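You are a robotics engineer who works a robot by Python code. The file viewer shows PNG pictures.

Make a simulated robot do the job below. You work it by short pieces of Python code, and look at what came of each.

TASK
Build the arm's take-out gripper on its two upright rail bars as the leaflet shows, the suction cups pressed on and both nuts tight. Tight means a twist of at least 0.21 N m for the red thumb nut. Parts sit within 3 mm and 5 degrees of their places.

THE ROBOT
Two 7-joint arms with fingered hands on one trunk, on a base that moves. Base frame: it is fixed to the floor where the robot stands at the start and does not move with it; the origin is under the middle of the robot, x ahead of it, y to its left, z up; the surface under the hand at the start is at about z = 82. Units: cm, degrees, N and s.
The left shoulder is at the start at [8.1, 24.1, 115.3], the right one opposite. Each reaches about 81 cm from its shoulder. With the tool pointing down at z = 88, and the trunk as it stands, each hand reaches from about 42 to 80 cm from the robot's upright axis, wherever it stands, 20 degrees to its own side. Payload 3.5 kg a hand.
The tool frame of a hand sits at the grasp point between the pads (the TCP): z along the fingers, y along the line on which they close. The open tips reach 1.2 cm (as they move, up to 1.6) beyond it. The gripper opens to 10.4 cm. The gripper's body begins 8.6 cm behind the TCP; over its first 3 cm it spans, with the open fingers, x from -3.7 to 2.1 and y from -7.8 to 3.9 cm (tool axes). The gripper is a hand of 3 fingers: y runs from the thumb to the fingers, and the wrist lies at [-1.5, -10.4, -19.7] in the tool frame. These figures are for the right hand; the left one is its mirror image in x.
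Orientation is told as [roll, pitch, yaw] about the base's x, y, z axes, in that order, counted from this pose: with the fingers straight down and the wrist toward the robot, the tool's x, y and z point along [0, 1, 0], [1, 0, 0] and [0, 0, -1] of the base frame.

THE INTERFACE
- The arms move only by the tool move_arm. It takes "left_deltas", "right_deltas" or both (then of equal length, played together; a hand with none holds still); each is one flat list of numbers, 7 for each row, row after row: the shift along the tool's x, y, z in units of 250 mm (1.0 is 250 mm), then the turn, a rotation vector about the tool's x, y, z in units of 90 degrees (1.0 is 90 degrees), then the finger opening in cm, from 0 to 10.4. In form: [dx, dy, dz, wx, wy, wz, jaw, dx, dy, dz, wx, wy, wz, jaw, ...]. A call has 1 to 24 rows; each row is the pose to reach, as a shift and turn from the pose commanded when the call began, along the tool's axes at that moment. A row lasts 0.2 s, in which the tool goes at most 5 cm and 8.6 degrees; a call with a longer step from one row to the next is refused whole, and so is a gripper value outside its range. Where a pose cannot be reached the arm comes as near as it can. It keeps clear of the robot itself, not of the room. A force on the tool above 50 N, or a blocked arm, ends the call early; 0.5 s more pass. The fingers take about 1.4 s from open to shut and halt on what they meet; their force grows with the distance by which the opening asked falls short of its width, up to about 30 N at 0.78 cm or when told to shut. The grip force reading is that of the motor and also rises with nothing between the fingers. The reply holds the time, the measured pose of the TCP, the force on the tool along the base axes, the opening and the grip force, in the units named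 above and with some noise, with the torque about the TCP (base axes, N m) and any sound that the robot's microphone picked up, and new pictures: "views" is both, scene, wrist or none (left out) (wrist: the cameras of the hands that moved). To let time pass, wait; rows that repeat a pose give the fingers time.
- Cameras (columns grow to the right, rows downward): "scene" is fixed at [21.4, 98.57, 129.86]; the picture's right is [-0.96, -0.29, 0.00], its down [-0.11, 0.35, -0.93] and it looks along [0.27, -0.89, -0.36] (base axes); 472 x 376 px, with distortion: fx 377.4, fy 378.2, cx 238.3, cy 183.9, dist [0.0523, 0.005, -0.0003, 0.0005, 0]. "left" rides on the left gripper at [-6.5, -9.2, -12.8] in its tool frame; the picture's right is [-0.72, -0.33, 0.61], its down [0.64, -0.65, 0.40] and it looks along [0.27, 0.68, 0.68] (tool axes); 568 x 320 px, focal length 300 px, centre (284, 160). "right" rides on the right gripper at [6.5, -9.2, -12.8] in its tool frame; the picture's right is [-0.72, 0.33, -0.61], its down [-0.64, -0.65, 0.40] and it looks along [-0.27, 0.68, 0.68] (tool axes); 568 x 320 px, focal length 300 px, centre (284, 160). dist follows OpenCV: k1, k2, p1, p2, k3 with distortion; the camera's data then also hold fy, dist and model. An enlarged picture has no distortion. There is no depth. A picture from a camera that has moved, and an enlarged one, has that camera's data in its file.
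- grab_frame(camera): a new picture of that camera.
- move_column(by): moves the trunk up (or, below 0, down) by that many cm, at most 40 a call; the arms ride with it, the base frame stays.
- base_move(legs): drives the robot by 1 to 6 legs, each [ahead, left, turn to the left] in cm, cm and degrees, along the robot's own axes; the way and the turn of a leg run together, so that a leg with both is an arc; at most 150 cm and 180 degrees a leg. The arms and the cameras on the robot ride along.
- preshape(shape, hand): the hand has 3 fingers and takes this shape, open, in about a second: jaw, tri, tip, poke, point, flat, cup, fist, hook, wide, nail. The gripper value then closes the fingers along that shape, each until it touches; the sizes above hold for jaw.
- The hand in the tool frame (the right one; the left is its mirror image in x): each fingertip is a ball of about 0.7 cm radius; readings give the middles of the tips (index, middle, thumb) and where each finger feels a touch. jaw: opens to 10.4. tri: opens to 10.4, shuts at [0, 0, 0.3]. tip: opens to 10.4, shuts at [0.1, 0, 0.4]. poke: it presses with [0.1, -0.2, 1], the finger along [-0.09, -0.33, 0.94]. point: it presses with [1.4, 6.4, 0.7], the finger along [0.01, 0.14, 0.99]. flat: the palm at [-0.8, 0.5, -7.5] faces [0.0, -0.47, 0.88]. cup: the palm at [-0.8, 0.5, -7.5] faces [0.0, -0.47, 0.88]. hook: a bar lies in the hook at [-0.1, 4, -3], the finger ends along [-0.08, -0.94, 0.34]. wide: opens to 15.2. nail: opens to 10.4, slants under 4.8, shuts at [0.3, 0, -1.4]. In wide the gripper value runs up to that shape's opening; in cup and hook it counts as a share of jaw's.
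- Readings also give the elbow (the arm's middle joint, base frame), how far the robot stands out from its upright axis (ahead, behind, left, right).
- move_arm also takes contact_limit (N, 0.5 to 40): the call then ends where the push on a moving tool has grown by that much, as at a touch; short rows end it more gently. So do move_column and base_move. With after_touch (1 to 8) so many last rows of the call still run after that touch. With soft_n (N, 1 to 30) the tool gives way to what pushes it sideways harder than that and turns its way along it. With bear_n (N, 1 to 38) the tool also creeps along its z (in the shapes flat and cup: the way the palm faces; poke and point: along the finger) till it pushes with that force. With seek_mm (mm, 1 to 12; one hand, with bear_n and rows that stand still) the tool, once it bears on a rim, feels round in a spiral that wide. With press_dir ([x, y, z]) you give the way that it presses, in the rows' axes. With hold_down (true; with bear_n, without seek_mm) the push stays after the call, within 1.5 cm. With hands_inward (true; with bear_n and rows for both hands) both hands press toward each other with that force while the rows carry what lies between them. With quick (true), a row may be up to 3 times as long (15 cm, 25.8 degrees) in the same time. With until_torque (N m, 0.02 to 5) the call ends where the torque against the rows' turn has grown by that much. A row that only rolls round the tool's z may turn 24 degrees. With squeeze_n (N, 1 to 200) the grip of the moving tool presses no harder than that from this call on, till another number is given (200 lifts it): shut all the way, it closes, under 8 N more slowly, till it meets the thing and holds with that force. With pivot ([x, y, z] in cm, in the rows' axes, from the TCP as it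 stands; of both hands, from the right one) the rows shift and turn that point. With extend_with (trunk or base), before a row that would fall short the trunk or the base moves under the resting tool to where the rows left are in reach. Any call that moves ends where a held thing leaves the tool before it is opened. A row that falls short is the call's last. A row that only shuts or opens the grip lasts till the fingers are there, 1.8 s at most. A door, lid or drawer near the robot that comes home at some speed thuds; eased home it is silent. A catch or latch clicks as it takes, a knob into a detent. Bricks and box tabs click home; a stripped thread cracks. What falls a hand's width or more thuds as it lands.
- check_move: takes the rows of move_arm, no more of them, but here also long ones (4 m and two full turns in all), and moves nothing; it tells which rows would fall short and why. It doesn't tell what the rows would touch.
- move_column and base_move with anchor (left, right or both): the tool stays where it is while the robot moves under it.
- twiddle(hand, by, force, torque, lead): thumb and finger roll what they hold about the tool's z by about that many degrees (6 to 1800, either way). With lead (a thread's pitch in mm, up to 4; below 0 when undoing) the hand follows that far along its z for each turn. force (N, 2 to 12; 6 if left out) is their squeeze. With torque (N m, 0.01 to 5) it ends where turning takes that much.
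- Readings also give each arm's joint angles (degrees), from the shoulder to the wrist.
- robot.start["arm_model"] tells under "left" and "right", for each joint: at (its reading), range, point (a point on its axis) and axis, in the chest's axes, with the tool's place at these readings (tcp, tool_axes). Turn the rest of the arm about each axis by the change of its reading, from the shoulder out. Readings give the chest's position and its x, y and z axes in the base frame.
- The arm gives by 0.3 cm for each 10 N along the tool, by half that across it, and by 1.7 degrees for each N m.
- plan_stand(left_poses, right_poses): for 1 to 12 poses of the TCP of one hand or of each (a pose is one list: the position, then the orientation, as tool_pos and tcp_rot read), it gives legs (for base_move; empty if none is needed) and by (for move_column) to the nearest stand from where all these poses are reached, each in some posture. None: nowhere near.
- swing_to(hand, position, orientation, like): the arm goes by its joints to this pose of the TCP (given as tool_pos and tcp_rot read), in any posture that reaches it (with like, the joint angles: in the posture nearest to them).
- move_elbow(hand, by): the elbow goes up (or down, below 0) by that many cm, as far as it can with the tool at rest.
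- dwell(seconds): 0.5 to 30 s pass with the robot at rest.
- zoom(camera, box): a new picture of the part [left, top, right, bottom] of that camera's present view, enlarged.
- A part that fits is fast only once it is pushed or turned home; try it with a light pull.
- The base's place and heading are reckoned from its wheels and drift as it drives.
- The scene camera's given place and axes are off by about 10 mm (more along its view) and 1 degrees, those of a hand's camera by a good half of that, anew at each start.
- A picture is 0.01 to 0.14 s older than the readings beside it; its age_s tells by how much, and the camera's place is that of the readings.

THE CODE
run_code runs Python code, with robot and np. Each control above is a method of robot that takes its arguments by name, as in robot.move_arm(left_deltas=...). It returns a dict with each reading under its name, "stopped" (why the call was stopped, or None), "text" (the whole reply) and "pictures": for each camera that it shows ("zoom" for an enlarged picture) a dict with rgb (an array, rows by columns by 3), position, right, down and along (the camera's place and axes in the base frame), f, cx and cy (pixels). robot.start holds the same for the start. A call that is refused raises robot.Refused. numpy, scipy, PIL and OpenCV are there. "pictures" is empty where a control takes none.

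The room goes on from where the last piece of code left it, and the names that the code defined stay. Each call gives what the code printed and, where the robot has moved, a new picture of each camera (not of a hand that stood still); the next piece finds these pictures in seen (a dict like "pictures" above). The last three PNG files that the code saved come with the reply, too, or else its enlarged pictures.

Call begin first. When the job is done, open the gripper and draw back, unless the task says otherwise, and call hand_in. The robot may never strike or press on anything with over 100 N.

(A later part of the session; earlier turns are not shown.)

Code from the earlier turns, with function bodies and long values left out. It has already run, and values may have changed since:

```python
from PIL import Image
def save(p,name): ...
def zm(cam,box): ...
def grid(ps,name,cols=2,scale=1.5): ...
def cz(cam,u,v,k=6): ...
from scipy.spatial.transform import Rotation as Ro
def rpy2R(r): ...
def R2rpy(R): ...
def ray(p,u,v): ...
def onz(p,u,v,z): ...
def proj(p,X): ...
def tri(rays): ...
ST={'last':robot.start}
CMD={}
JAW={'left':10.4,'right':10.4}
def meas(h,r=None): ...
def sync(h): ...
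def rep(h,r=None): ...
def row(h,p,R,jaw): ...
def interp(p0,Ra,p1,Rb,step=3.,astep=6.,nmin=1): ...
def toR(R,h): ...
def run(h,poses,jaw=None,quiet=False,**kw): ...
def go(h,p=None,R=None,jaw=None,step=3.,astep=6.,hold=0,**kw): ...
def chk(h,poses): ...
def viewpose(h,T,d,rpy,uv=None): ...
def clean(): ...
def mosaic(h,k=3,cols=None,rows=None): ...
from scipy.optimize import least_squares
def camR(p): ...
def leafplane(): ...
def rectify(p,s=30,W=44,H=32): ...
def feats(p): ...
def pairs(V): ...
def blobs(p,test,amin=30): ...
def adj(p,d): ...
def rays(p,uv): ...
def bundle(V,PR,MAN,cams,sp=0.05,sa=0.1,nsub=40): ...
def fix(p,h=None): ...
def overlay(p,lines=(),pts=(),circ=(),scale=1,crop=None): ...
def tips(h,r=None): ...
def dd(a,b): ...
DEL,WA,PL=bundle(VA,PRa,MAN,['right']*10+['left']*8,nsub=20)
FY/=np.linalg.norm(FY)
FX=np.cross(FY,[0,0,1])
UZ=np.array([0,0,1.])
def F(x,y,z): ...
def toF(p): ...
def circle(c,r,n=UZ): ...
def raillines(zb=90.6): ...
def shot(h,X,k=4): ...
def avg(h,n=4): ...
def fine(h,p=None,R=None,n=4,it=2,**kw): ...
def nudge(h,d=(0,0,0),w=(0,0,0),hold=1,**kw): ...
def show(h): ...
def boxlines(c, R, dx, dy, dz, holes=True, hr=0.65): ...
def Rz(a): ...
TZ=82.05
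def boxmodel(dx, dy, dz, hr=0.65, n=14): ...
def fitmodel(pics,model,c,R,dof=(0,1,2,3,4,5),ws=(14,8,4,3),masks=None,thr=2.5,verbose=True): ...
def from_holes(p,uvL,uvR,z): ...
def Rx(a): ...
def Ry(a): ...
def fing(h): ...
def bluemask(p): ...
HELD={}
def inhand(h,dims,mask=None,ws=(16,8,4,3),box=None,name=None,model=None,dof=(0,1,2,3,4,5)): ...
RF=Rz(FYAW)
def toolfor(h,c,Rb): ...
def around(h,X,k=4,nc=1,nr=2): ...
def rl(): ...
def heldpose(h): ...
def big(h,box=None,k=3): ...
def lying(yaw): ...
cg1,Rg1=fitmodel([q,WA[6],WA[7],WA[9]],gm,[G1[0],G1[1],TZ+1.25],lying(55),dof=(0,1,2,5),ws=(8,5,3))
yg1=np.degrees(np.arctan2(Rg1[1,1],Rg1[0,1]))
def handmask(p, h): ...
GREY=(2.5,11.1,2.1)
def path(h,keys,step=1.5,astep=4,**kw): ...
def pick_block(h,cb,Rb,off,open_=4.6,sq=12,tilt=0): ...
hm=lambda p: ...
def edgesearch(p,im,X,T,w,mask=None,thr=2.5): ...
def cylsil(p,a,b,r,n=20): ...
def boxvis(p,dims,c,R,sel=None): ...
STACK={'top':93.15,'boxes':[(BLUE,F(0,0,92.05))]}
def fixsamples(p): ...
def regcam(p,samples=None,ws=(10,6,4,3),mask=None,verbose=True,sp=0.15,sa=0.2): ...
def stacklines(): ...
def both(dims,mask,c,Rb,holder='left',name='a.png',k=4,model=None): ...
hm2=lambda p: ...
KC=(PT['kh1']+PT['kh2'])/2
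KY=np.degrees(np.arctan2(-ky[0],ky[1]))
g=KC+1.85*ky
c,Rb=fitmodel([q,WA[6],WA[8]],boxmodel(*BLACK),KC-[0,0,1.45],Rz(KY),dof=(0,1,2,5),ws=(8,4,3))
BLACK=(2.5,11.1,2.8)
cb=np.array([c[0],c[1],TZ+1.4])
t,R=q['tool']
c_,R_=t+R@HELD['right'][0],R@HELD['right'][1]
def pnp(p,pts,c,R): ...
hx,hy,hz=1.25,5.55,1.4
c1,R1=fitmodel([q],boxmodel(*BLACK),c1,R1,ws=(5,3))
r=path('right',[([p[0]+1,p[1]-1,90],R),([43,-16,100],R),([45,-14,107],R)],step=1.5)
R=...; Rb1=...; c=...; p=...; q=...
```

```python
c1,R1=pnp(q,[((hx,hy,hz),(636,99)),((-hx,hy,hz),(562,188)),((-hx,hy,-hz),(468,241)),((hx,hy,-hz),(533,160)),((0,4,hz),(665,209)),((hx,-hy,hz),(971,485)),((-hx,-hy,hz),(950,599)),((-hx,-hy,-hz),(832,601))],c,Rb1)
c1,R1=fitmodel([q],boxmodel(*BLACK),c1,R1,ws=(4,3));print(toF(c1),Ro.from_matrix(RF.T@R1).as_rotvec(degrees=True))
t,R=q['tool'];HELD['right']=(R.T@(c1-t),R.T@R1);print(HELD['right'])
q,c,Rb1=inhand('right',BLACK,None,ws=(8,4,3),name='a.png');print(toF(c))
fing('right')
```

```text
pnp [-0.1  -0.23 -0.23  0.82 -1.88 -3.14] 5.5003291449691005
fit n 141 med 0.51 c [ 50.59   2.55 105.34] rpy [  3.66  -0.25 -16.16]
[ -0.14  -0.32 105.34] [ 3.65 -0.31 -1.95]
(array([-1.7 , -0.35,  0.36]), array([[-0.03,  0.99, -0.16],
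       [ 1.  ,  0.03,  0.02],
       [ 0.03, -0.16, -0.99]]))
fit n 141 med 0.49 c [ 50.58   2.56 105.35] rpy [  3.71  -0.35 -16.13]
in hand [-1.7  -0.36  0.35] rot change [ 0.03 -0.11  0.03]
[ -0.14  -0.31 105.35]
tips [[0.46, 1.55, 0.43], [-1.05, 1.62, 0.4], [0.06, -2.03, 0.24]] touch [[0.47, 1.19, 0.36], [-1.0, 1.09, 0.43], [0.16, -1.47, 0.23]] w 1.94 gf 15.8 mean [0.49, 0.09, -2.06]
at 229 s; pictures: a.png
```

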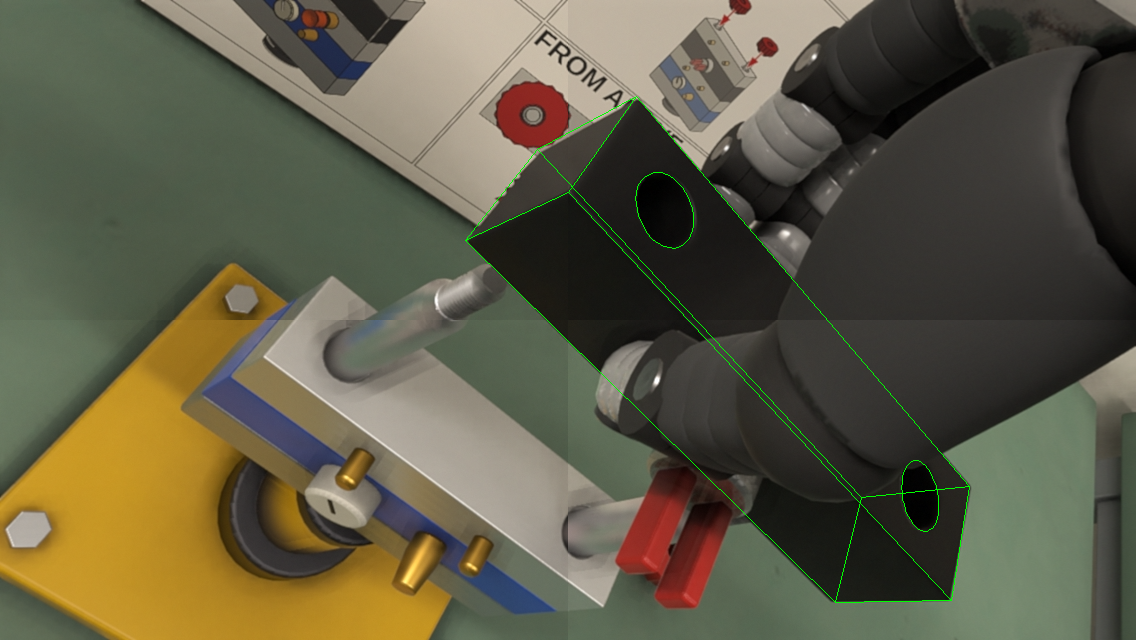

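```python
p,R=toolfor('right',F(0,0,104.1),RF);go('right',p,R,step=0.7,astep=3,hold=1)
q,c,Rb1=inhand('right',BLACK,None,ws=(12,8,4,3));print(toF(c))
c,Rb1=both(BLACK,None,c,Rb1,holder='right',name='b.png')
```

```text
right pos [51.56, 4.57, 104.13] rot [-9.2, -1.4, -12.5] F [0.4, 0.5, -1.4] M [0.03, -0.05, 0.02] w 1.94 gf 15.9 stop None
fit n 137 med 0.48 c [ 50.76   2.8  104.2 ] rpy [  0.26  -0.08 -14.07]
in hand [-1.68 -0.38  0.33] rot change [ 0.34 -0.05  0.21]
[ -0.03  -0.03 104.2 ]
reg [-0.29  0.08  0.2   0.02  0.23 -0.32] n 284 med 0.48
reg [ 0.22  0.05  0.18 -0.05 -0.14 -0.09] n 303 med 0.48
[  0.    -0.04 103.92] [-0.08 -0.12  0.28]
[ -0.35   0.78 104.16] [-0.15  0.01  0.35]
[  0.03  -0.06 103.89] [-0.42  0.37 -0.11]
at 230 s; pictures: scene, right, b.png
```

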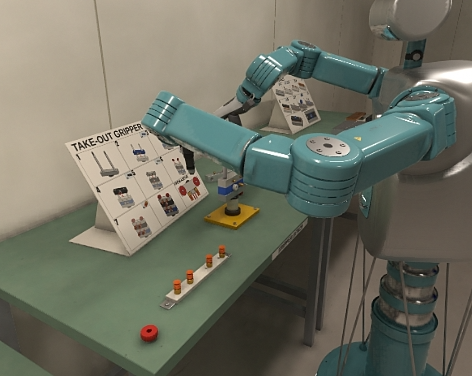

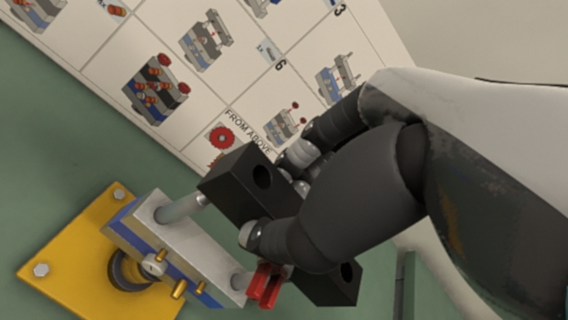

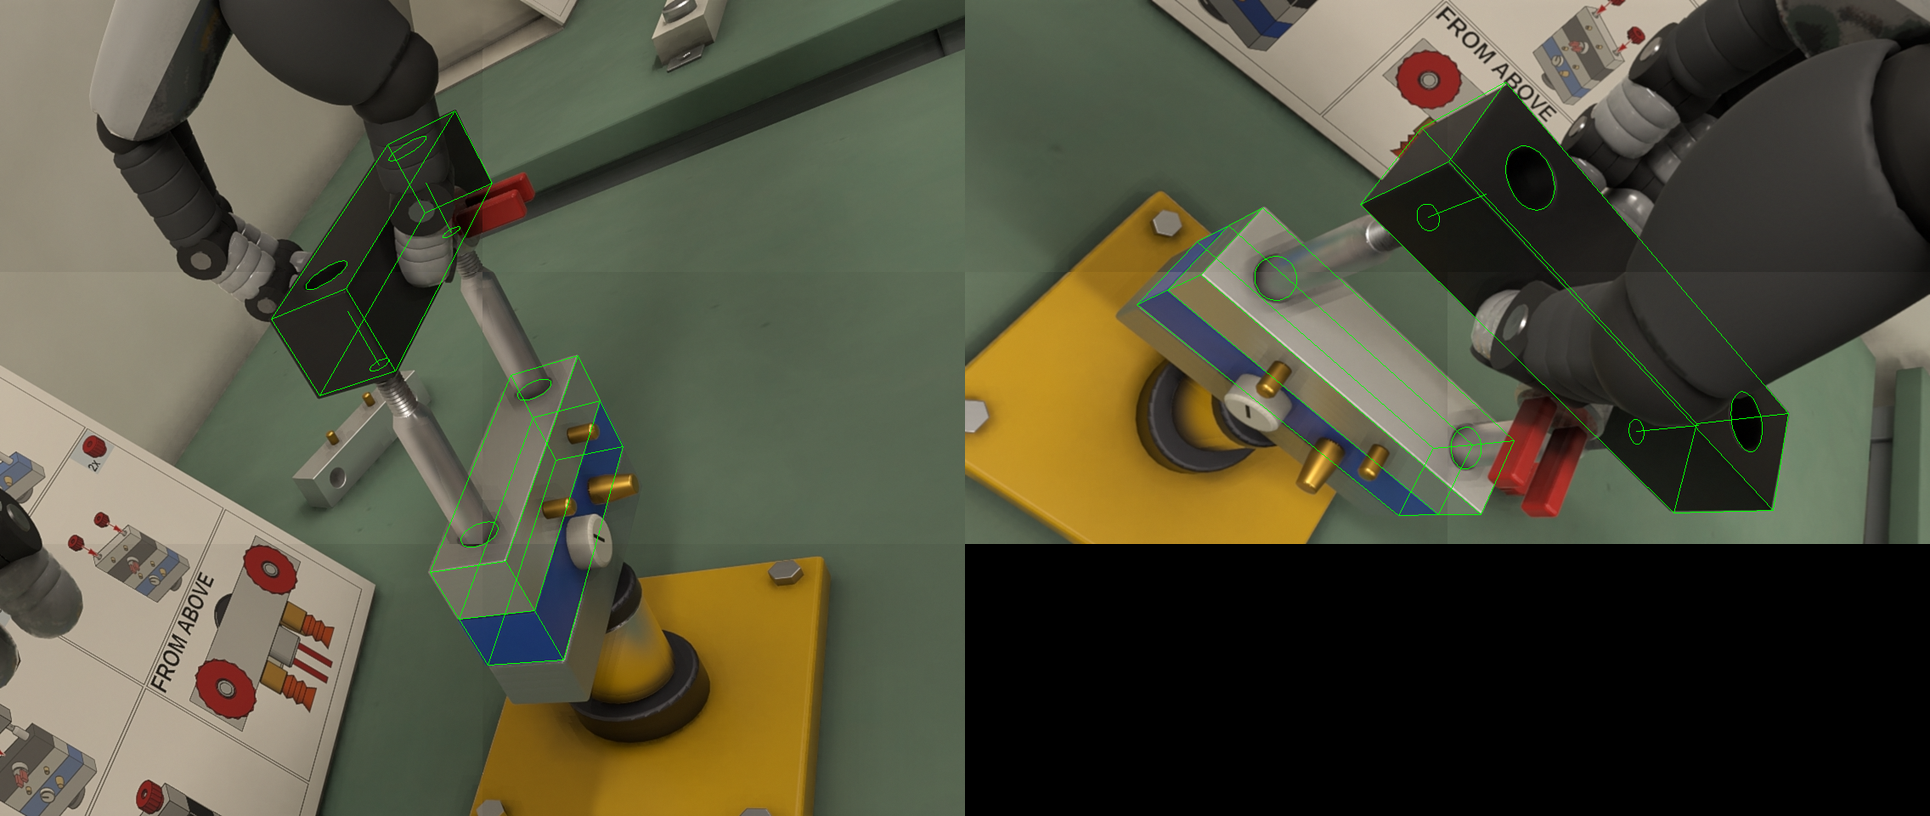

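```python
p,R=CMD['right']
r=go('right',p-[0,0,2.2],step=0.25,contact_limit=3)
if not r['stopped']:
    r=go('right',[p[0],p[1],97.6],step=0.25,contact_limit=4)
if not r['stopped']:
    r=go('right',[p[0],p[1],96.2],step=0.12,contact_limit=3.5)
avg('right',1);fing('right')
grid([around('left',F(0,0,98),4,1,2),big('right',(95,100,1,1),2)],'a.png',2,1.4)
```

```text
right pos [51.43, 4.44, 103.33] rot [-9.2, -1.4, -12.5] F [-0.3, 1.8, -1.2] M [0.05, 0.03, 0.03] w 1.88 gf 16.0 stop stopped in row 5 (right hand): the force on the tool changed by as much as was asked; the commanded pose now lies on the row's line, as far along as the tool got
tips [[0.64, 1.63, 0.43], [-0.97, 1.6, 0.35], [-0.09, -1.84, 0.32]] touch [[0.58, 1.16, 0.35], [-0.96, 1.08, 0.36], [0.11, -1.54, 0.37]] w 1.88 gf 16.1 mean [-1.02, 2.24, -0.86]
at 232 s; pictures: scene, right, a.png
```

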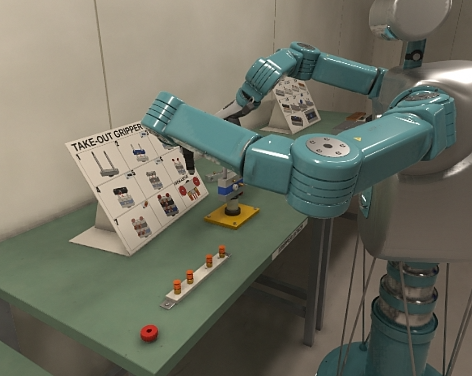

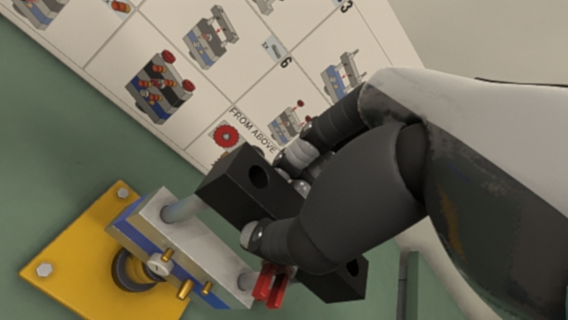

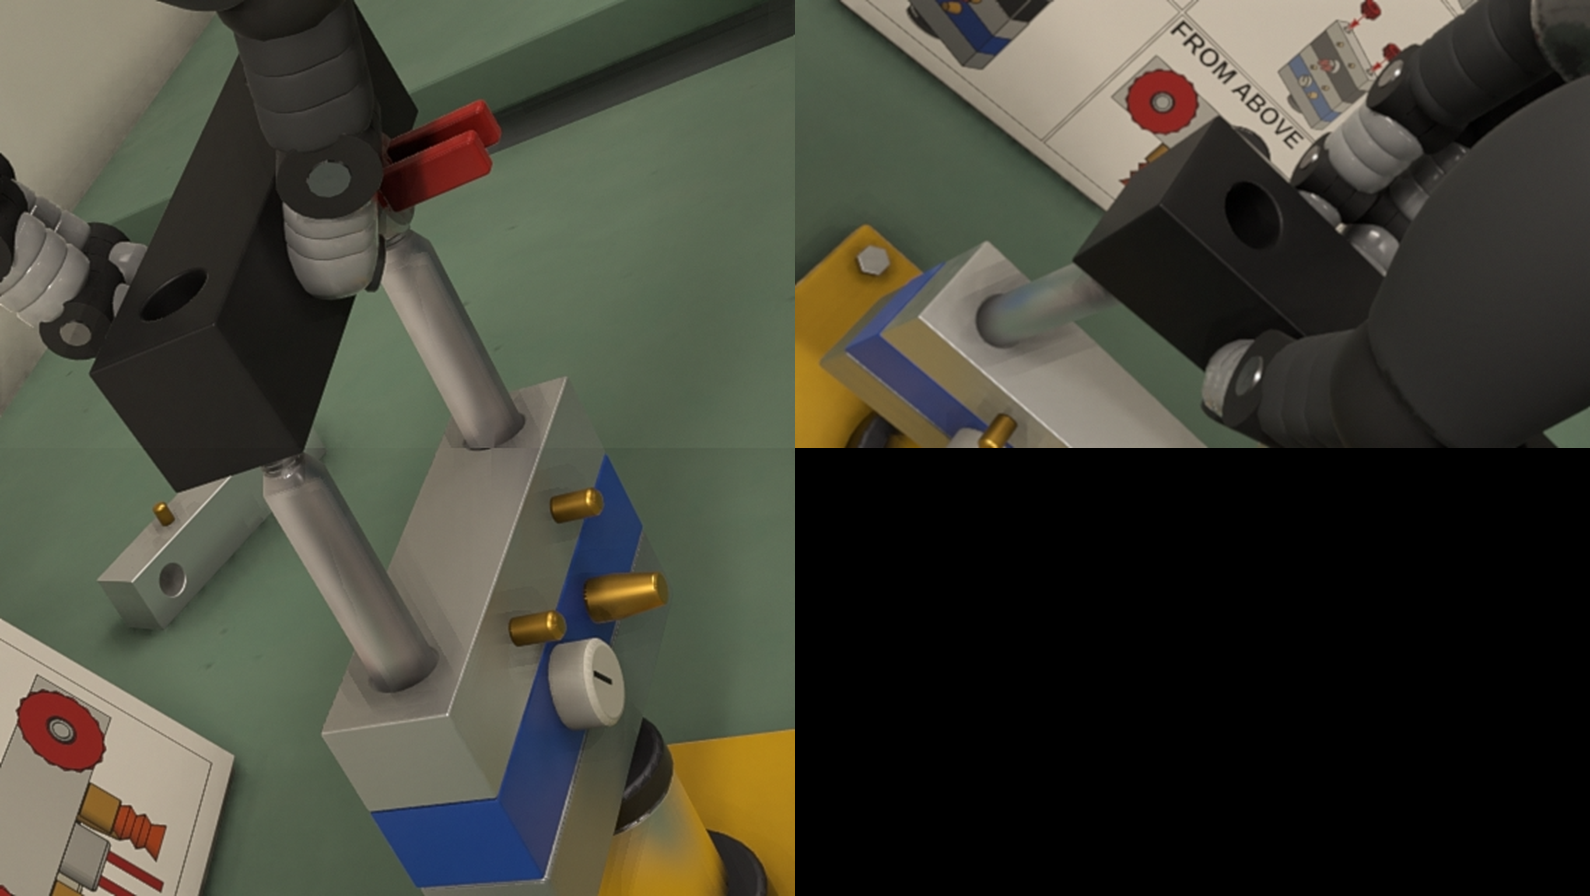

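```python
q=big('right');t,R=q['tool']
c1,R1=t+R@HELD['right'][0],Ro.from_rotvec(-5*FX,degrees=True).as_matrix()@R@HELD['right'][1]
c1,R1=fitmodel([q],boxmodel(*BLACK),c1+[0,0,0.1],R1,ws=(20,12,8,4,3))
print(toF(c1),Ro.from_matrix(RF.T@R1).as_rotvec(degrees=True))
c,Rb1=both(BLACK,None,c1,R1,holder='right',name='b.png')
for y in(4,-4): print(toF(c+Rb1@[0,y,-1.4]))
```

```text
fit n 136 med 0.52 c [ 50.93   2.86 103.59] rpy [ -3.8    2.21 -11.79]
[  0.12   0.07 103.59] [-3.84  2.13  2.49]
reg [-0.3   0.11  0.2   0.01  0.24 -0.29] n 273 med 0.47
reg [ 0.2   0.09  0.2  -0.07 -0.13 -0.1 ] n 301 med 0.45
[  0.12   0.05 103.28] [-4.19  2.1   2.58]
[ -0.2    0.78 103.51] [-4.12  1.84  2.59]
[  0.18   0.01 103.23] [-4.64  1.83  2.13]
[ -0.02   3.88 101.52]
[  0.29  -4.09 102.16]
at 232 s; pictures: b.png
```

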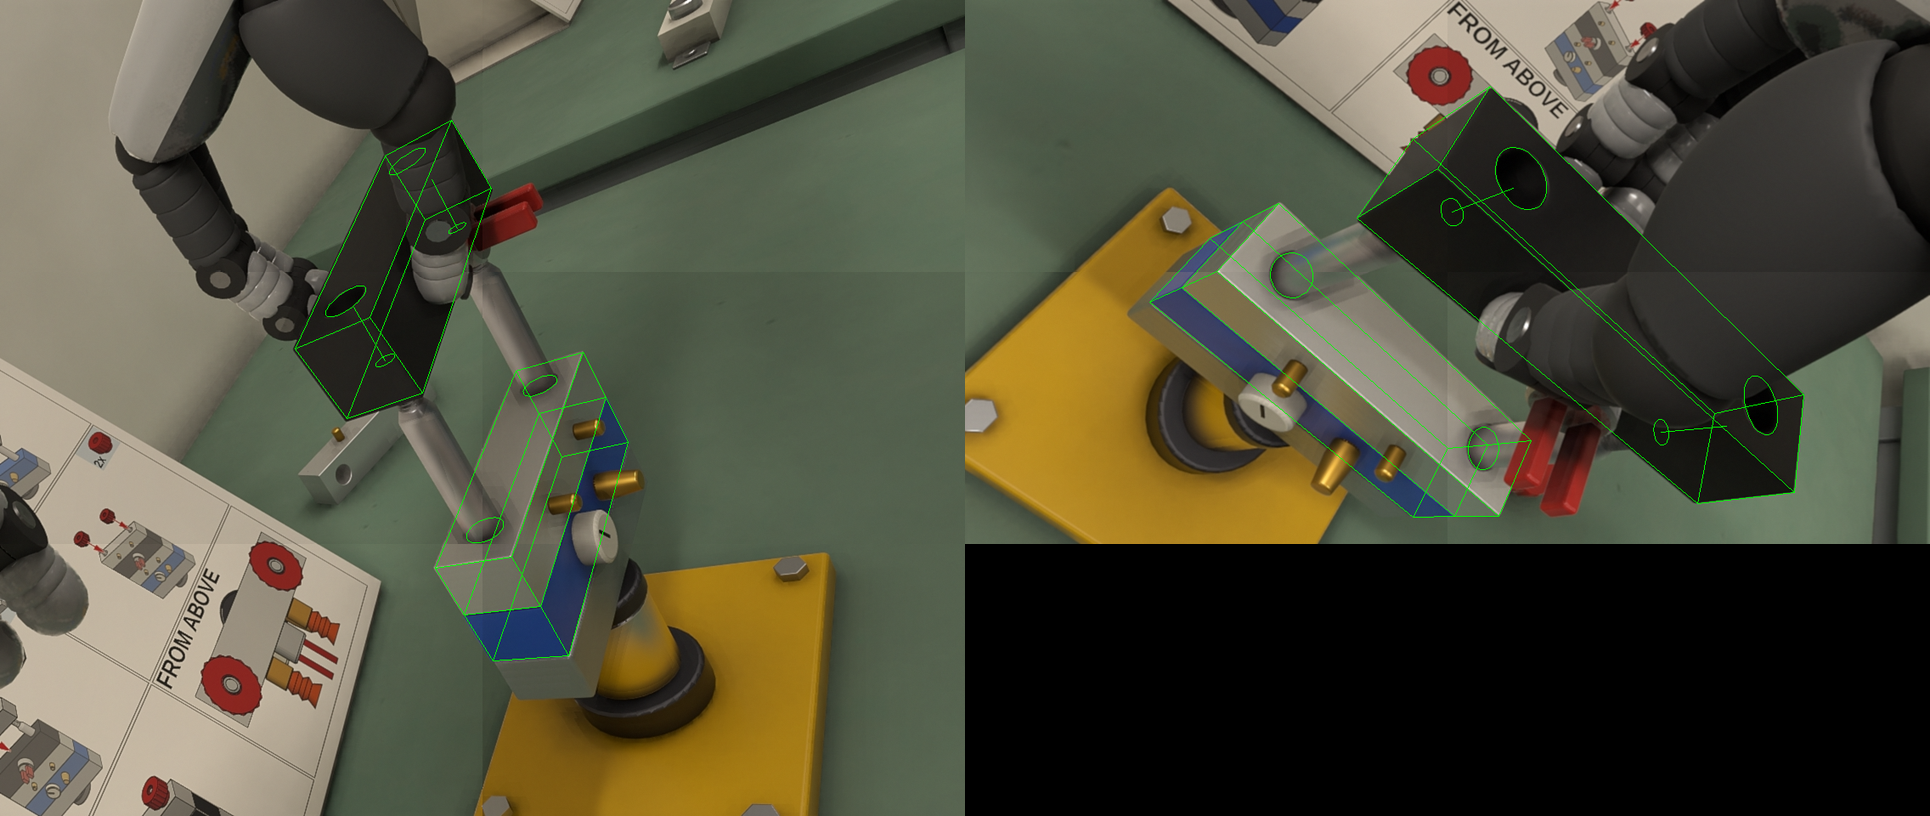

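```python
HELD['right']=(R.T@(c1-t),R.T@R1)
nudge('right',0.9*UZ-0.1*FX+0.1*FY,hold=2)
q,c,Rb1=inhand('right',BLACK,None,ws=(20,12,8,4,3));print(toF(c))
p,R=toolfor('right',F(-0.15,0.2,104.1),RF);go('right',p,R,step=0.5,astep=2,hold=2)
q,c,Rb1=inhand('right',BLACK,None,ws=(12,8,4,3));print(toF(c))
c,Rb1=both(BLACK,None,c,Rb1,holder='right',name='b.png')
for y in(4,-4): print(toF(c+Rb1@[0,y,-1.4]))
```

```text
fit n 132 med 0.5 c [ 50.88   2.81 104.29] rpy [ -0.22   1.68 -11.5 ]
in hand [-1.7  -0.29  0.32] rot change [ 3.41 -1.14  0.21]
[  0.09   0.   104.29]
right pos [51.53, 4.64, 104.21] rot [-9.0, -3.2, -15.5] F [-0.2, -0.3, -1.5] M [0.05, -0.05, 0.02] w 1.86 gf 15.9 stop None
fit n 135 med 0.47 c [ 50.86   2.97 104.35] rpy [ -0.2   -0.18 -14.51]
in hand [-1.72 -0.26  0.36] rot change [-0.14  0.   -0.16]
[  0.02   0.16 104.35]
reg [-0.37  0.13  0.19 -0.01  0.22 -0.38] n 284 med 0.49
reg [ 0.2   0.09  0.21 -0.08 -0.11 -0.1 ] n 302 med 0.47
[  0.07   0.12 103.95] [-0.78 10.96 -0.89]
[ -0.04   0.35 104.13] [ 1.27  1.04 -0.68]
[  0.07   0.13 104.03] [ 0.62  0.43 -0.89]
[  0.12   4.15 102.67]
[ -0.    -3.85 102.59]
at 234 s; pictures: scene, right, b.png
```

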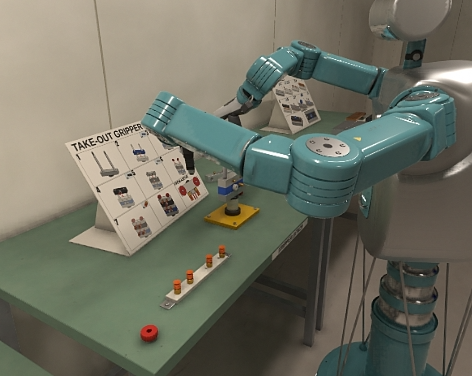

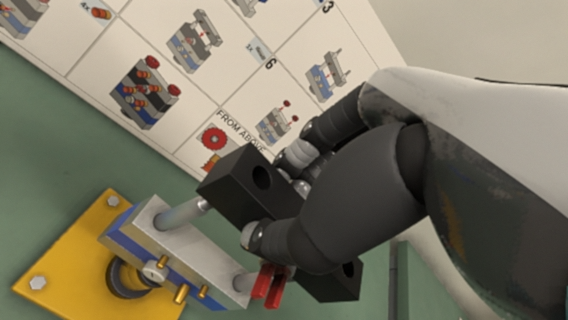

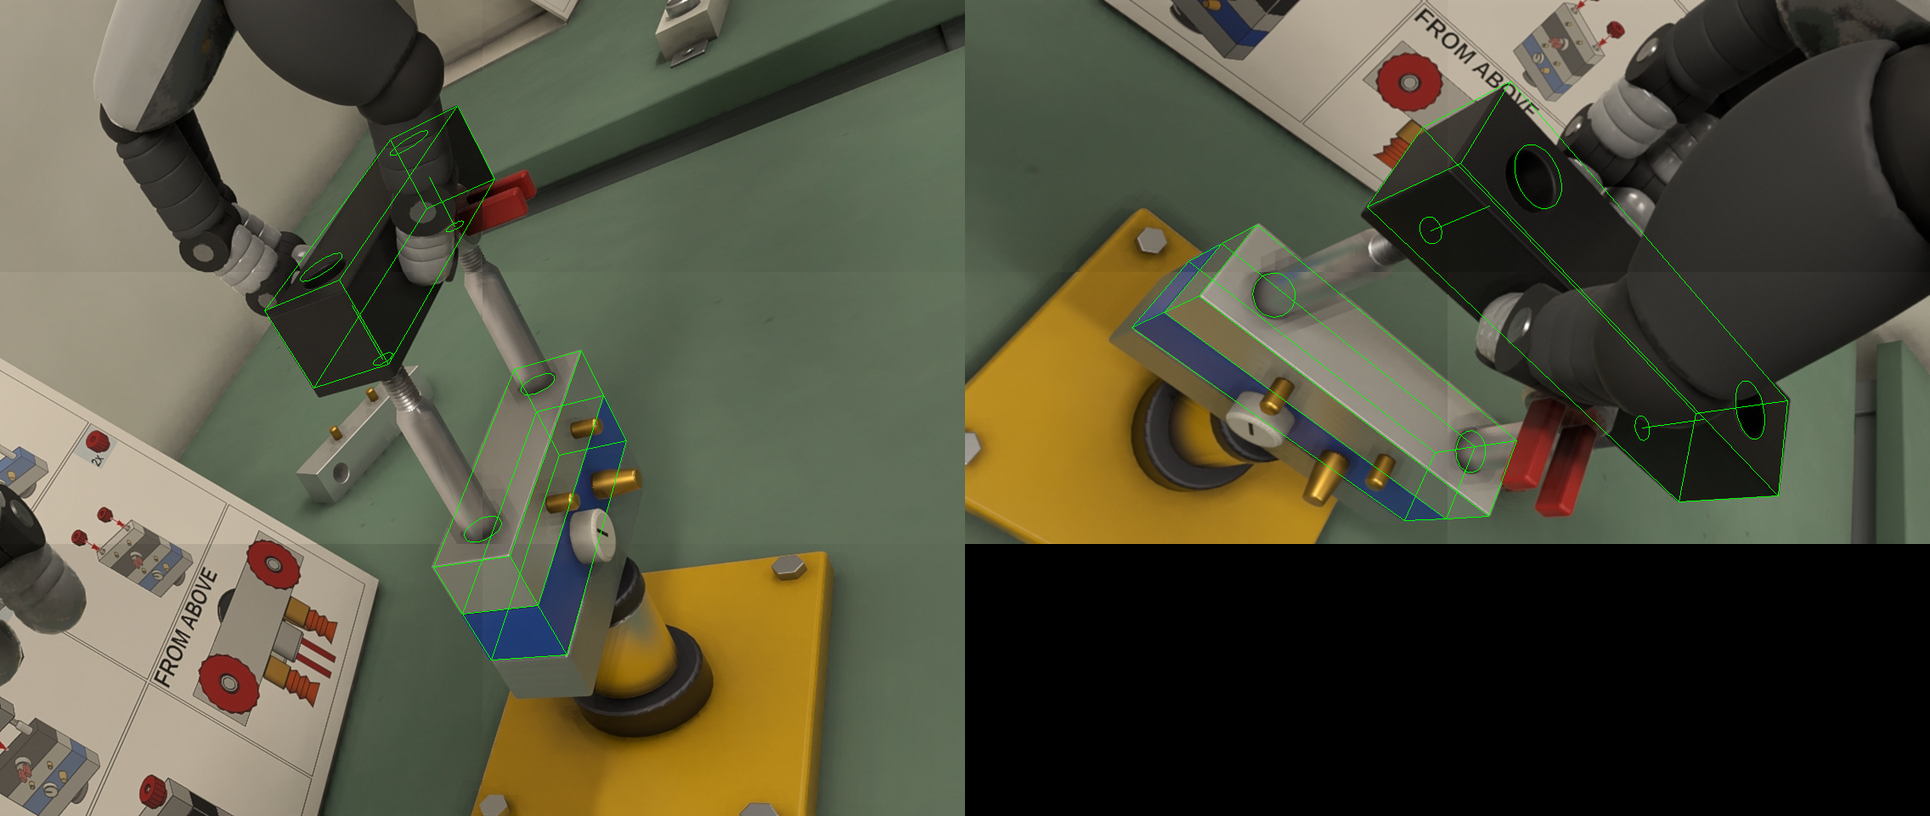

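```python
nudge('right',-0.15*FX)
p,R=CMD['right']
r=go('right',p-[0,0,2.2],step=0.2,contact_limit=3.5)
if not r['stopped']:
    r=go('right',[p[0],p[1],97.7],step=0.25,contact_limit=4)
if not r['stopped']:
    r=go('right',[p[0],p[1],96.2],step=0.12,contact_limit=3.5)
avg('right',1);fing('right')
grid([around('left',F(0,0,98),4,1,2),big('right',(95,100,1,1),2)],'a.png',2,1.4)
```

```text
right pos [51.49, 4.76, 101.88] rot [-9.0, -3.2, -15.4] F [-0.6, 0.5, -1.3] M [0.04, -0.01, 0.02] w 1.89 gf 15.9 stop None
right pos [51.36, 4.75, 97.68] rot [-9.1, -3.2, -15.4] F [-0.3, 0.6, -1.6] M [0.03, 0.01, 0.06] w 1.89 gf 15.9 stop None
right pos [51.43, 4.75, 97.18] rot [-9.2, -3.1, -15.3] F [-0.7, 0.0, -0.1] M [0.03, 0.04, 0.0] w 1.88 gf 15.3 stop stopped in row 7 (right hand): the force on the tool changed by as much as was asked; the commanded pose now lies on the row's line, as far along as the tool got
tips [[0.57, 1.47, 0.37], [-1.11, 1.62, 0.41], [0.02, -1.99, 0.34]] touch [[0.61, 1.06, 0.37], [-1.09, 1.04, 0.38], [0.08, -1.51, 0.27]] w 1.88 gf 16.3 mean [-0.82, -0.15, -0.35]
at 244 s; pictures: scene, right, a.png
```

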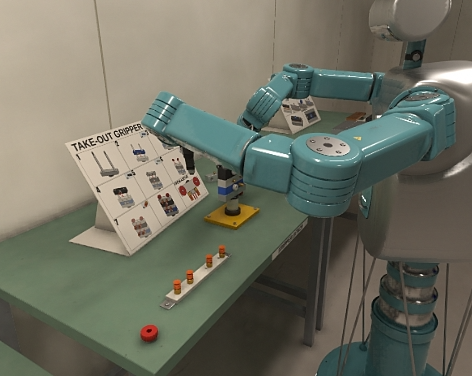

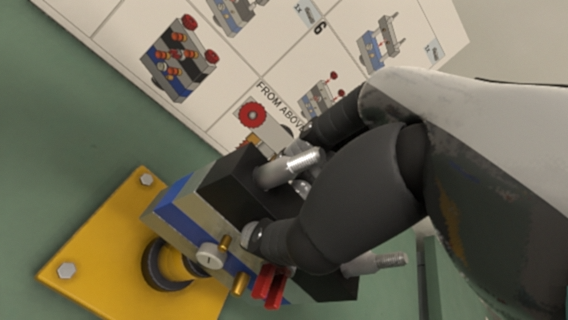

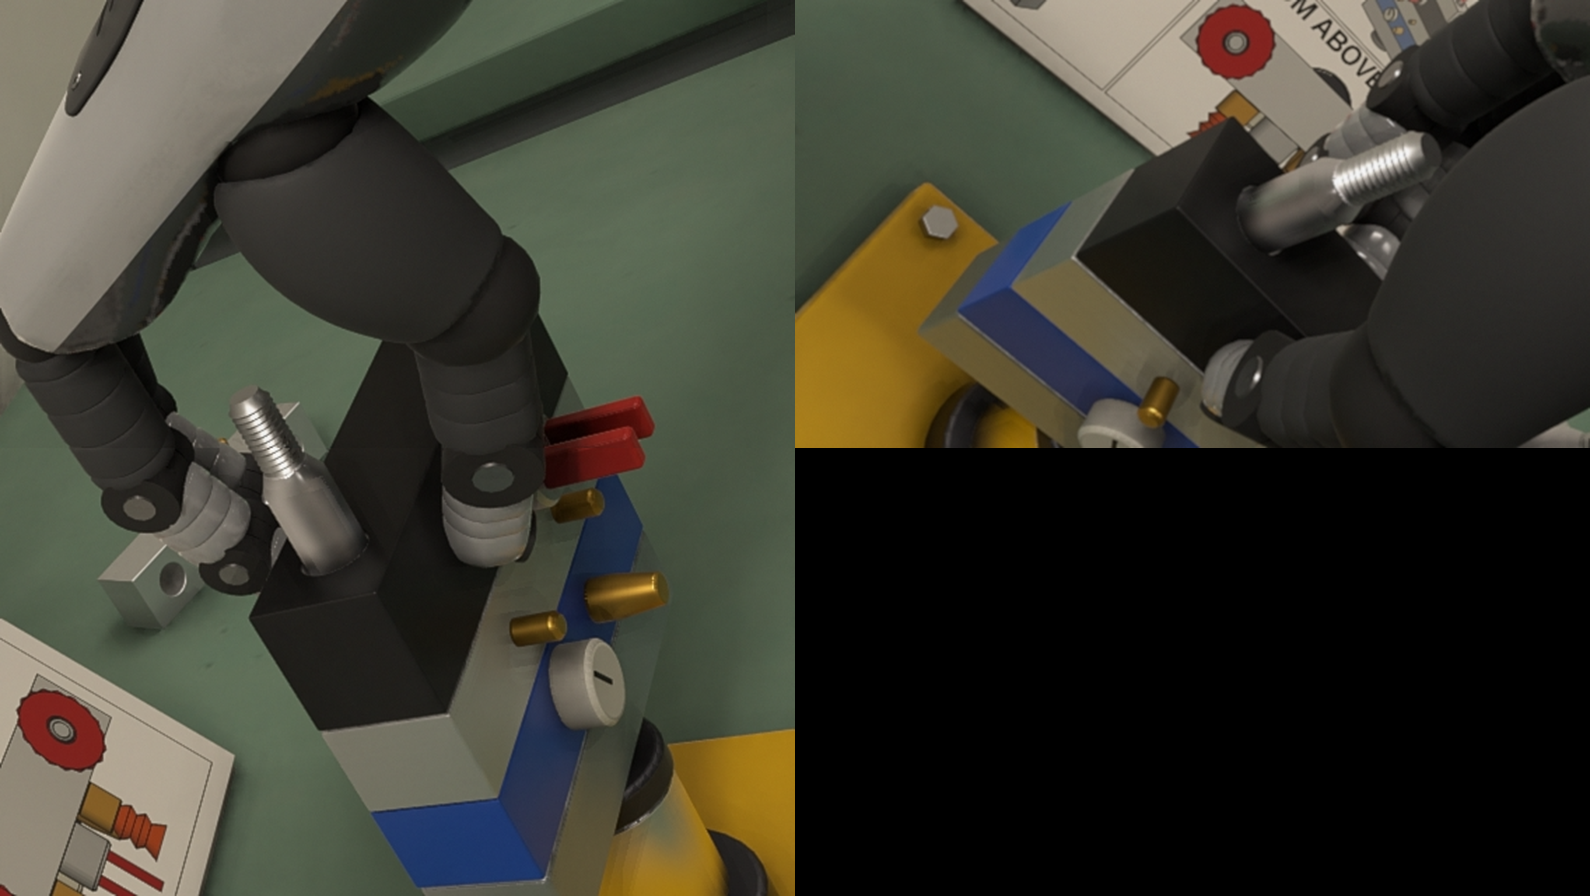

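```python
go('right',jaw=4.4,hold=3)
p,R=CMD['right'];r=go('right',[p[0],p[1],107],step=0.6,contact_limit=5)
STACK['top']=98.1;STACK['boxes'].append((BLACK,F(0,0,96.7)))
assert not r['stopped']
go('right',[56,-26,107],[0,0,10],step=3)
r=robot.preshape(shape='wide',hand='right');ST['last']=r;JAW['right']=15.2
go('right',jaw=13.2,hold=2)
Rt=rpy2R([-45,0,yg1])
cc=np.array([cg1[0],cg1[1],TZ+1.25]);pt=cc+[0,0,0.12]-Rt@np.array([-0.25,0,0.15])
print(chk('right',[(pt+[0,0,9],Rt),(pt,Rt),([60,-28,85],[0,0,10]),([55,-28,84],[45,0,-55])]).split('\n')[0])
go('right',pt+[0,0,10],Rt,step=2,astep=6)
print(ST['last']['right_joint angles'],ST['last']['right_elbow'])
go('right',pt+[0,0,3.5],step=1,contact_limit=4)
fine('right',n=1,it=1)
q=big('right',(60,106.67,2,2))
Image.fromarray(overlay(q,boxlines(cc+[0,0,0.05],Rg1,*GREY))).save('a.png')
```

```text
right pos [51.45, 4.75, 97.17] rot [-9.2, -3.2, -15.4] F [1.3, 0.0, 0.2] M [-0.04, -0.01, 0.01] w 4.26 gf 0.0 stop None
right pos [51.38, 4.61, 107.06] rot [-9.2, -3.2, -15.4] F [-1.2, -0.7, 0.4] M [-0.01, -0.03, -0.03] w 4.26 gf 0.0 stop None
right pos [56.03, -25.98, 107.06] rot [0.1, -0.2, 10.2] F [-0.1, -0.3, 0.1] M [0.0, -0.02, -0.01] w 4.26 gf 0.1 stop None
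right pos [56.0, -25.99, 107.08] rot [0.1, -0.3, 10.0] F [-0.6, -0.8, 0.1] M [-0.01, -0.01, -0.01] w 13.08 gf 0.1 stop None
every row is in reach
right pos [65.02, -25.78, 93.31] rot [-45.0, -0.2, 55.5] F [-0.7, -0.6, -0.3] M [0.03, 0.0, 0.04] w 13.19 gf 0.0 stop None
[95.6, 51.4, -100.9, 100.4, 33.8, -40.0, 8.2] [28.6, -45.86, 114.87]
right pos [64.93, -25.79, 86.8] rot [-45.1, -0.2, 55.3] F [0.0, 0.6, 0.2] M [-0.01, 0.04, -0.02] w 13.19 gf 0.1 stop None
fine err [-0.07 -0.08  0.03] [ 0.11 -0.2  -0.26] sd [0. 0. 0.] F [ 0.1  0.1 -0.4]
at 263 s; pictures: scene, right, a.png
```

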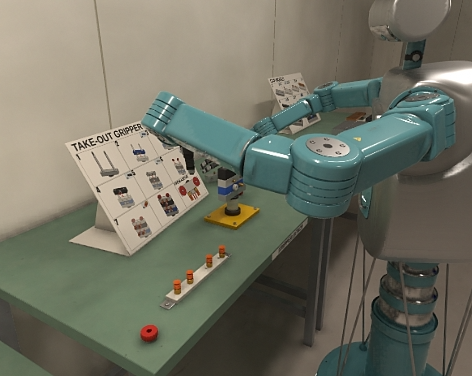

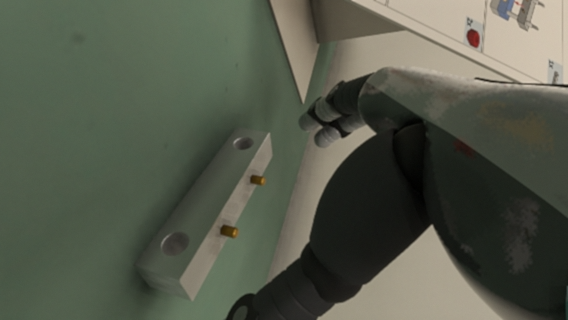

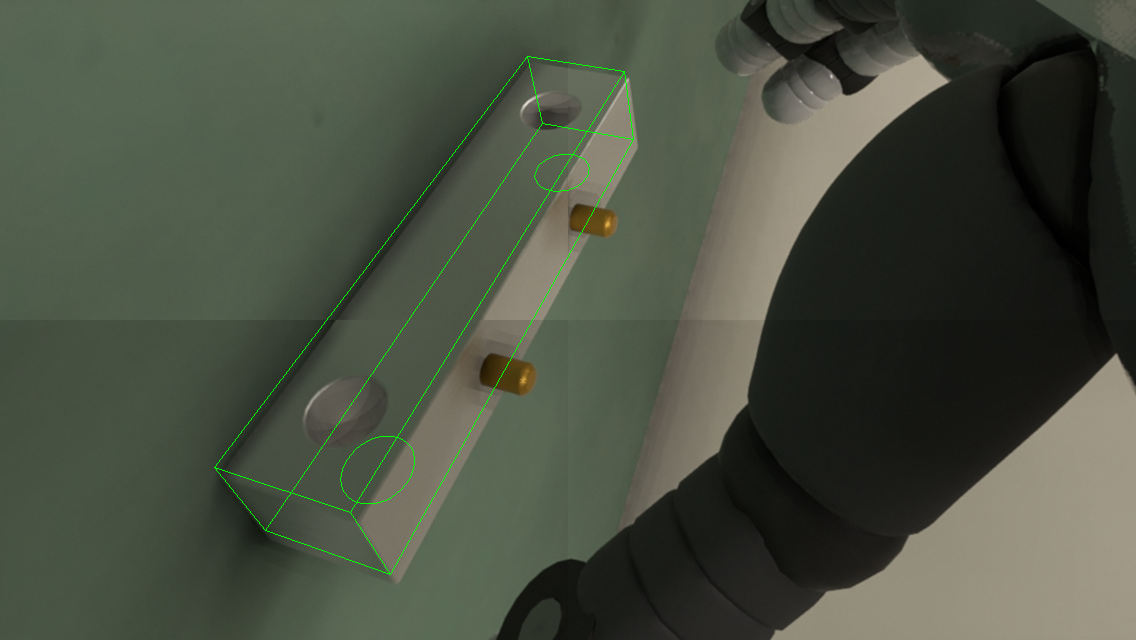

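```python
c_,R_=fitmodel([q,WA[6],WA[7],WA[9]],boxmodel(*GREY),cc+[0,0,0.08],Rg1,dof=(0,1,2,5),ws=(10,6,4,3))
c_2,R_2=fitmodel([q],boxmodel(*GREY),c_,R_,dof=(0,1,2,5),ws=(8,4,3))
cc=np.r_[c_[:2],TZ+1.25];pt=cc+[0,0,0.12]-Rt@np.array([-0.25,0,0.15])
r=go('right',pt,step=0.3,contact_limit=3);print(pt)
go('right',jaw=11.9,hold=2)
q=big('right',(60,106.67,2,2));t,R=q['tool']
for x in ST['last']['right_fingertips']: print(R_.T@(t+R@np.array(x)-cc),R_.T@(meas('right')[0]+R@np.array(x)-cc))
Image.fromarray(overlay(q,boxlines(c_,R_,*GREY),circ=[(t+R@np.array(x),0.7) for x in ST['last']['right_fingertips']])).save('a.png')
```

```text
fit n 642 med 0.64 c [ 65.08 -25.99  83.5 ] rpy [34.85 90.    0.  ]
fit n 169 med 0.51 c [ 65.04 -26.05  83.5 ] rpy [34.89 90.    0.  ]
right pos [64.85, -25.91, 83.33] rot [-45.1, -0.2, 54.9] F [0.7, -0.2, 0.3] M [0.03, 0.02, -0.02] w 13.19 gf 0.0 stop None
[ 64.85 -25.83  83.35]
right pos [64.86, -25.89, 83.36] rot [-45.1, -0.2, 54.9] F [0.2, 0.2, 0.6] M [0.0, -0.02, 0.0] w 11.84 gf 0.1 stop None
[ 0.18  6.51 -0.68] [ 0.27  6.61 -0.77]
[-1.07  6.36  0.59] [-0.98  6.47  0.5 ]
[-0.35 -6.85 -0.33] [-0.26 -6.75 -0.42]
at 267 s; pictures: scene, right, a.png
```

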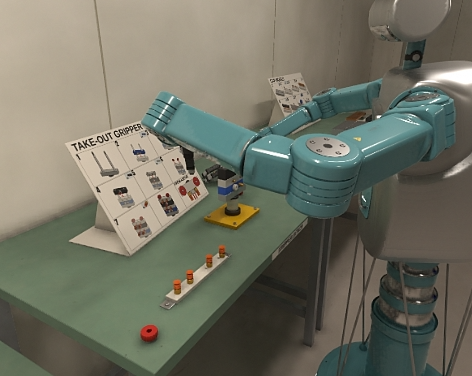

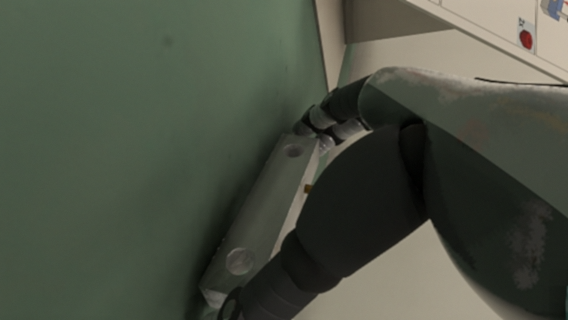

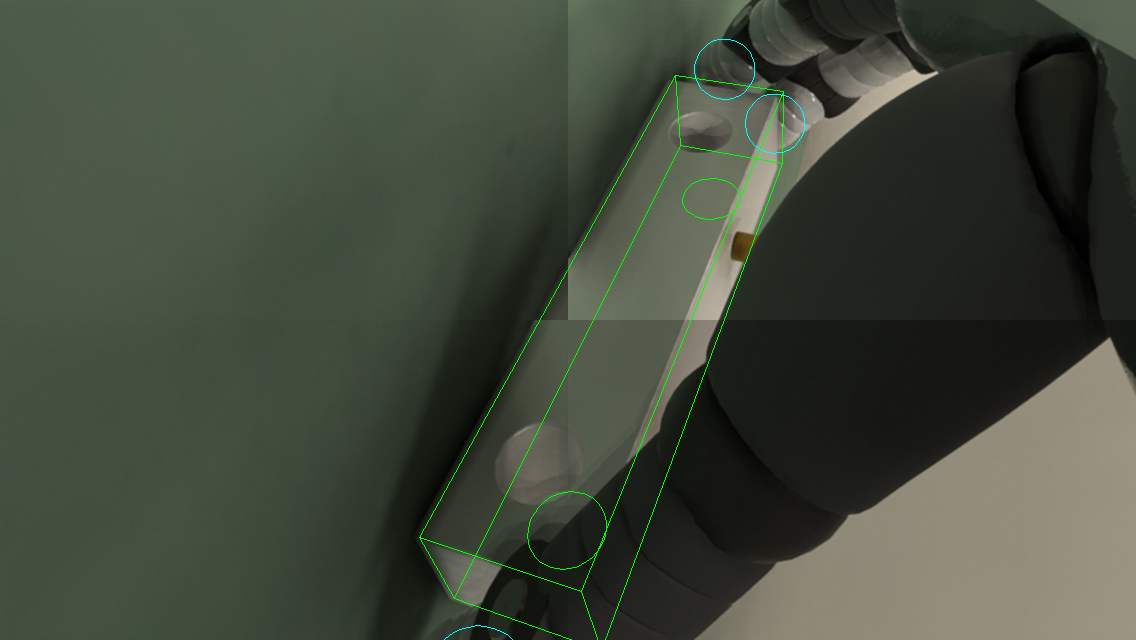

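```python
nudge('right',-0.1*R_[:,2]+0.15*R_[:,1]-[0,0,0.03])
go('right',jaw=9,hold=3,squeeze_n=10);fing('right')
r=go('right',CMD['right'][0]+[0,0,0.7],step=0.2,hold=2);fing('right')
a=[big('right',(95,80,1,1),2)]
if not r['stopped']:
    p=CMD['right'][0]
    r=path('right',[([p[0],p[1],84.9],[-43,0,yg1]),([62,-27,85.0],[-20,0,30]),([59,-28,85.0],[0,0,5])],contact_limit=6);fing('right')
    a+=[big('right',(95,80,1,1),2)]
grid(a,'a.png',2,1.5)
```

```text
right pos [64.65, -25.74, 83.4] rot [-45.1, -0.2, 54.9] F [0.5, -0.8, -0.2] M [0.03, -0.05, 0.02] w 11.11 gf 10.0 stop None
tips [[0.66, 6.23, 0.1], [-1.09, 6.22, 0.17], [0.09, -5.97, 0.14]] touch [[0.43, 5.72, -0.21], [-1.06, 5.69, 0.25], [-0.08, -5.47, -0.72]] w 11.11 gf 10.0 mean [-0.17, 0.23, 0.07]
right pos [64.81, -25.66, 83.97] rot [-45.1, -0.2, 54.9] F [-0.2, -0.2, -1.2] M [-0.01, 0.03, -0.03] w 11.08 gf 10.5 stop None
tips [[0.68, 6.28, 0.1], [-1.05, 6.3, 0.22], [0.01, -5.82, 0.07]] touch [[0.59, 5.8, -0.27], [-1.1, 5.75, 0.27], [-0.12, -5.41, -0.36]] w 11.08 gf 10.5 mean [0.1, -0.15, -1.63]
right pos [58.78, -28.16, 85.13] rot [-0.4, 0.0, 4.6] F [-0.5, -0.7, -1.8] M [-0.03, 0.0, 0.02] w 10.08 gf 10.3 stop None
tips [[0.56, 6.07, 0.06], [-1.1, 6.12, 0.17], [-0.1, -6.09, 0.12]] touch [[0.56, 5.45, 0.0], [-1.18, 5.53, 0.19], [-0.11, -5.58, -0.53]] w 10.08 gf 10.3 mean None
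at 275 s; pictures: scene, right, a.png
```

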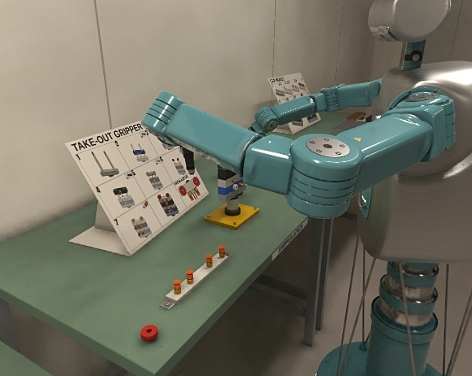

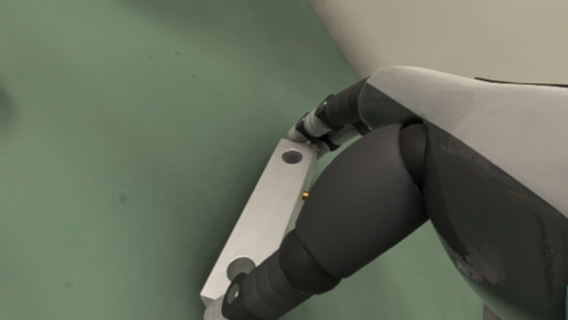

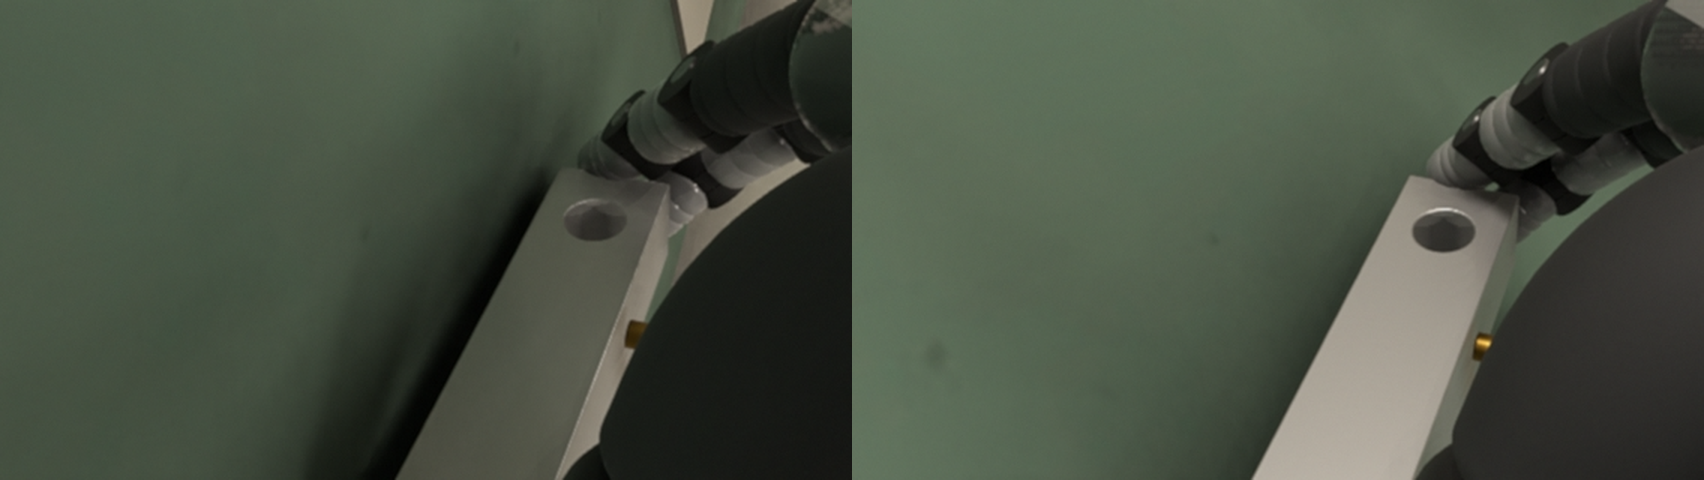

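```python
r=path('right',[([57,-28.5,84.7],[22,0,-25]),([55,-29,84.4],[43,0,-55])],contact_limit=6);fing('right')
a=[big('right',(95,80,1,1),2)]
if not r['stopped']:
    r=go('right',[55,-29,83.0],step=0.1,contact_limit=2.5)
    avg('right',1);fing('right')
    a+=[big('right',(95,80,1,1),2)]
grid(a,'a.png',2,1.5)
```

```text
right pos [54.97, -29.03, 84.43] rot [43.0, -0.2, -55.4] F [0.0, 0.2, -1.5] M [-0.02, -0.02, 0.03] w 9.93 gf 9.9 stop None
tips [[0.59, 6.07, 0.02], [-1.05, 6.24, 0.36], [0.08, -5.92, 0.13]] touch [[0.54, 5.7, 0.09], [-1.13, 5.69, 0.18], [-0.1, -5.54, -0.42]] w 9.93 gf 9.9 mean None
right pos [54.83, -29.01, 83.9] rot [43.0, -0.3, -55.3] F [-0.2, 0.3, 0.2] M [0.02, 0.04, -0.02] w 9.91 gf 10.4 stop stopped in row 9 (right hand): the force on the tool changed by as much as was asked; the commanded pose now lies on the row's line, as far along as the tool got
tips [[0.59, 6.07, 0.02], [-1.05, 6.24, 0.36], [0.06, -5.82, 0.11]] touch [[0.5, 5.74, 0.06], [-1.19, 5.67, 0.34], [0.01, -5.43, -0.4]] w 9.91 gf 9.8 mean [0.0, -0.4, 0.39]
at 282 s; pictures: scene, right, a.png
```

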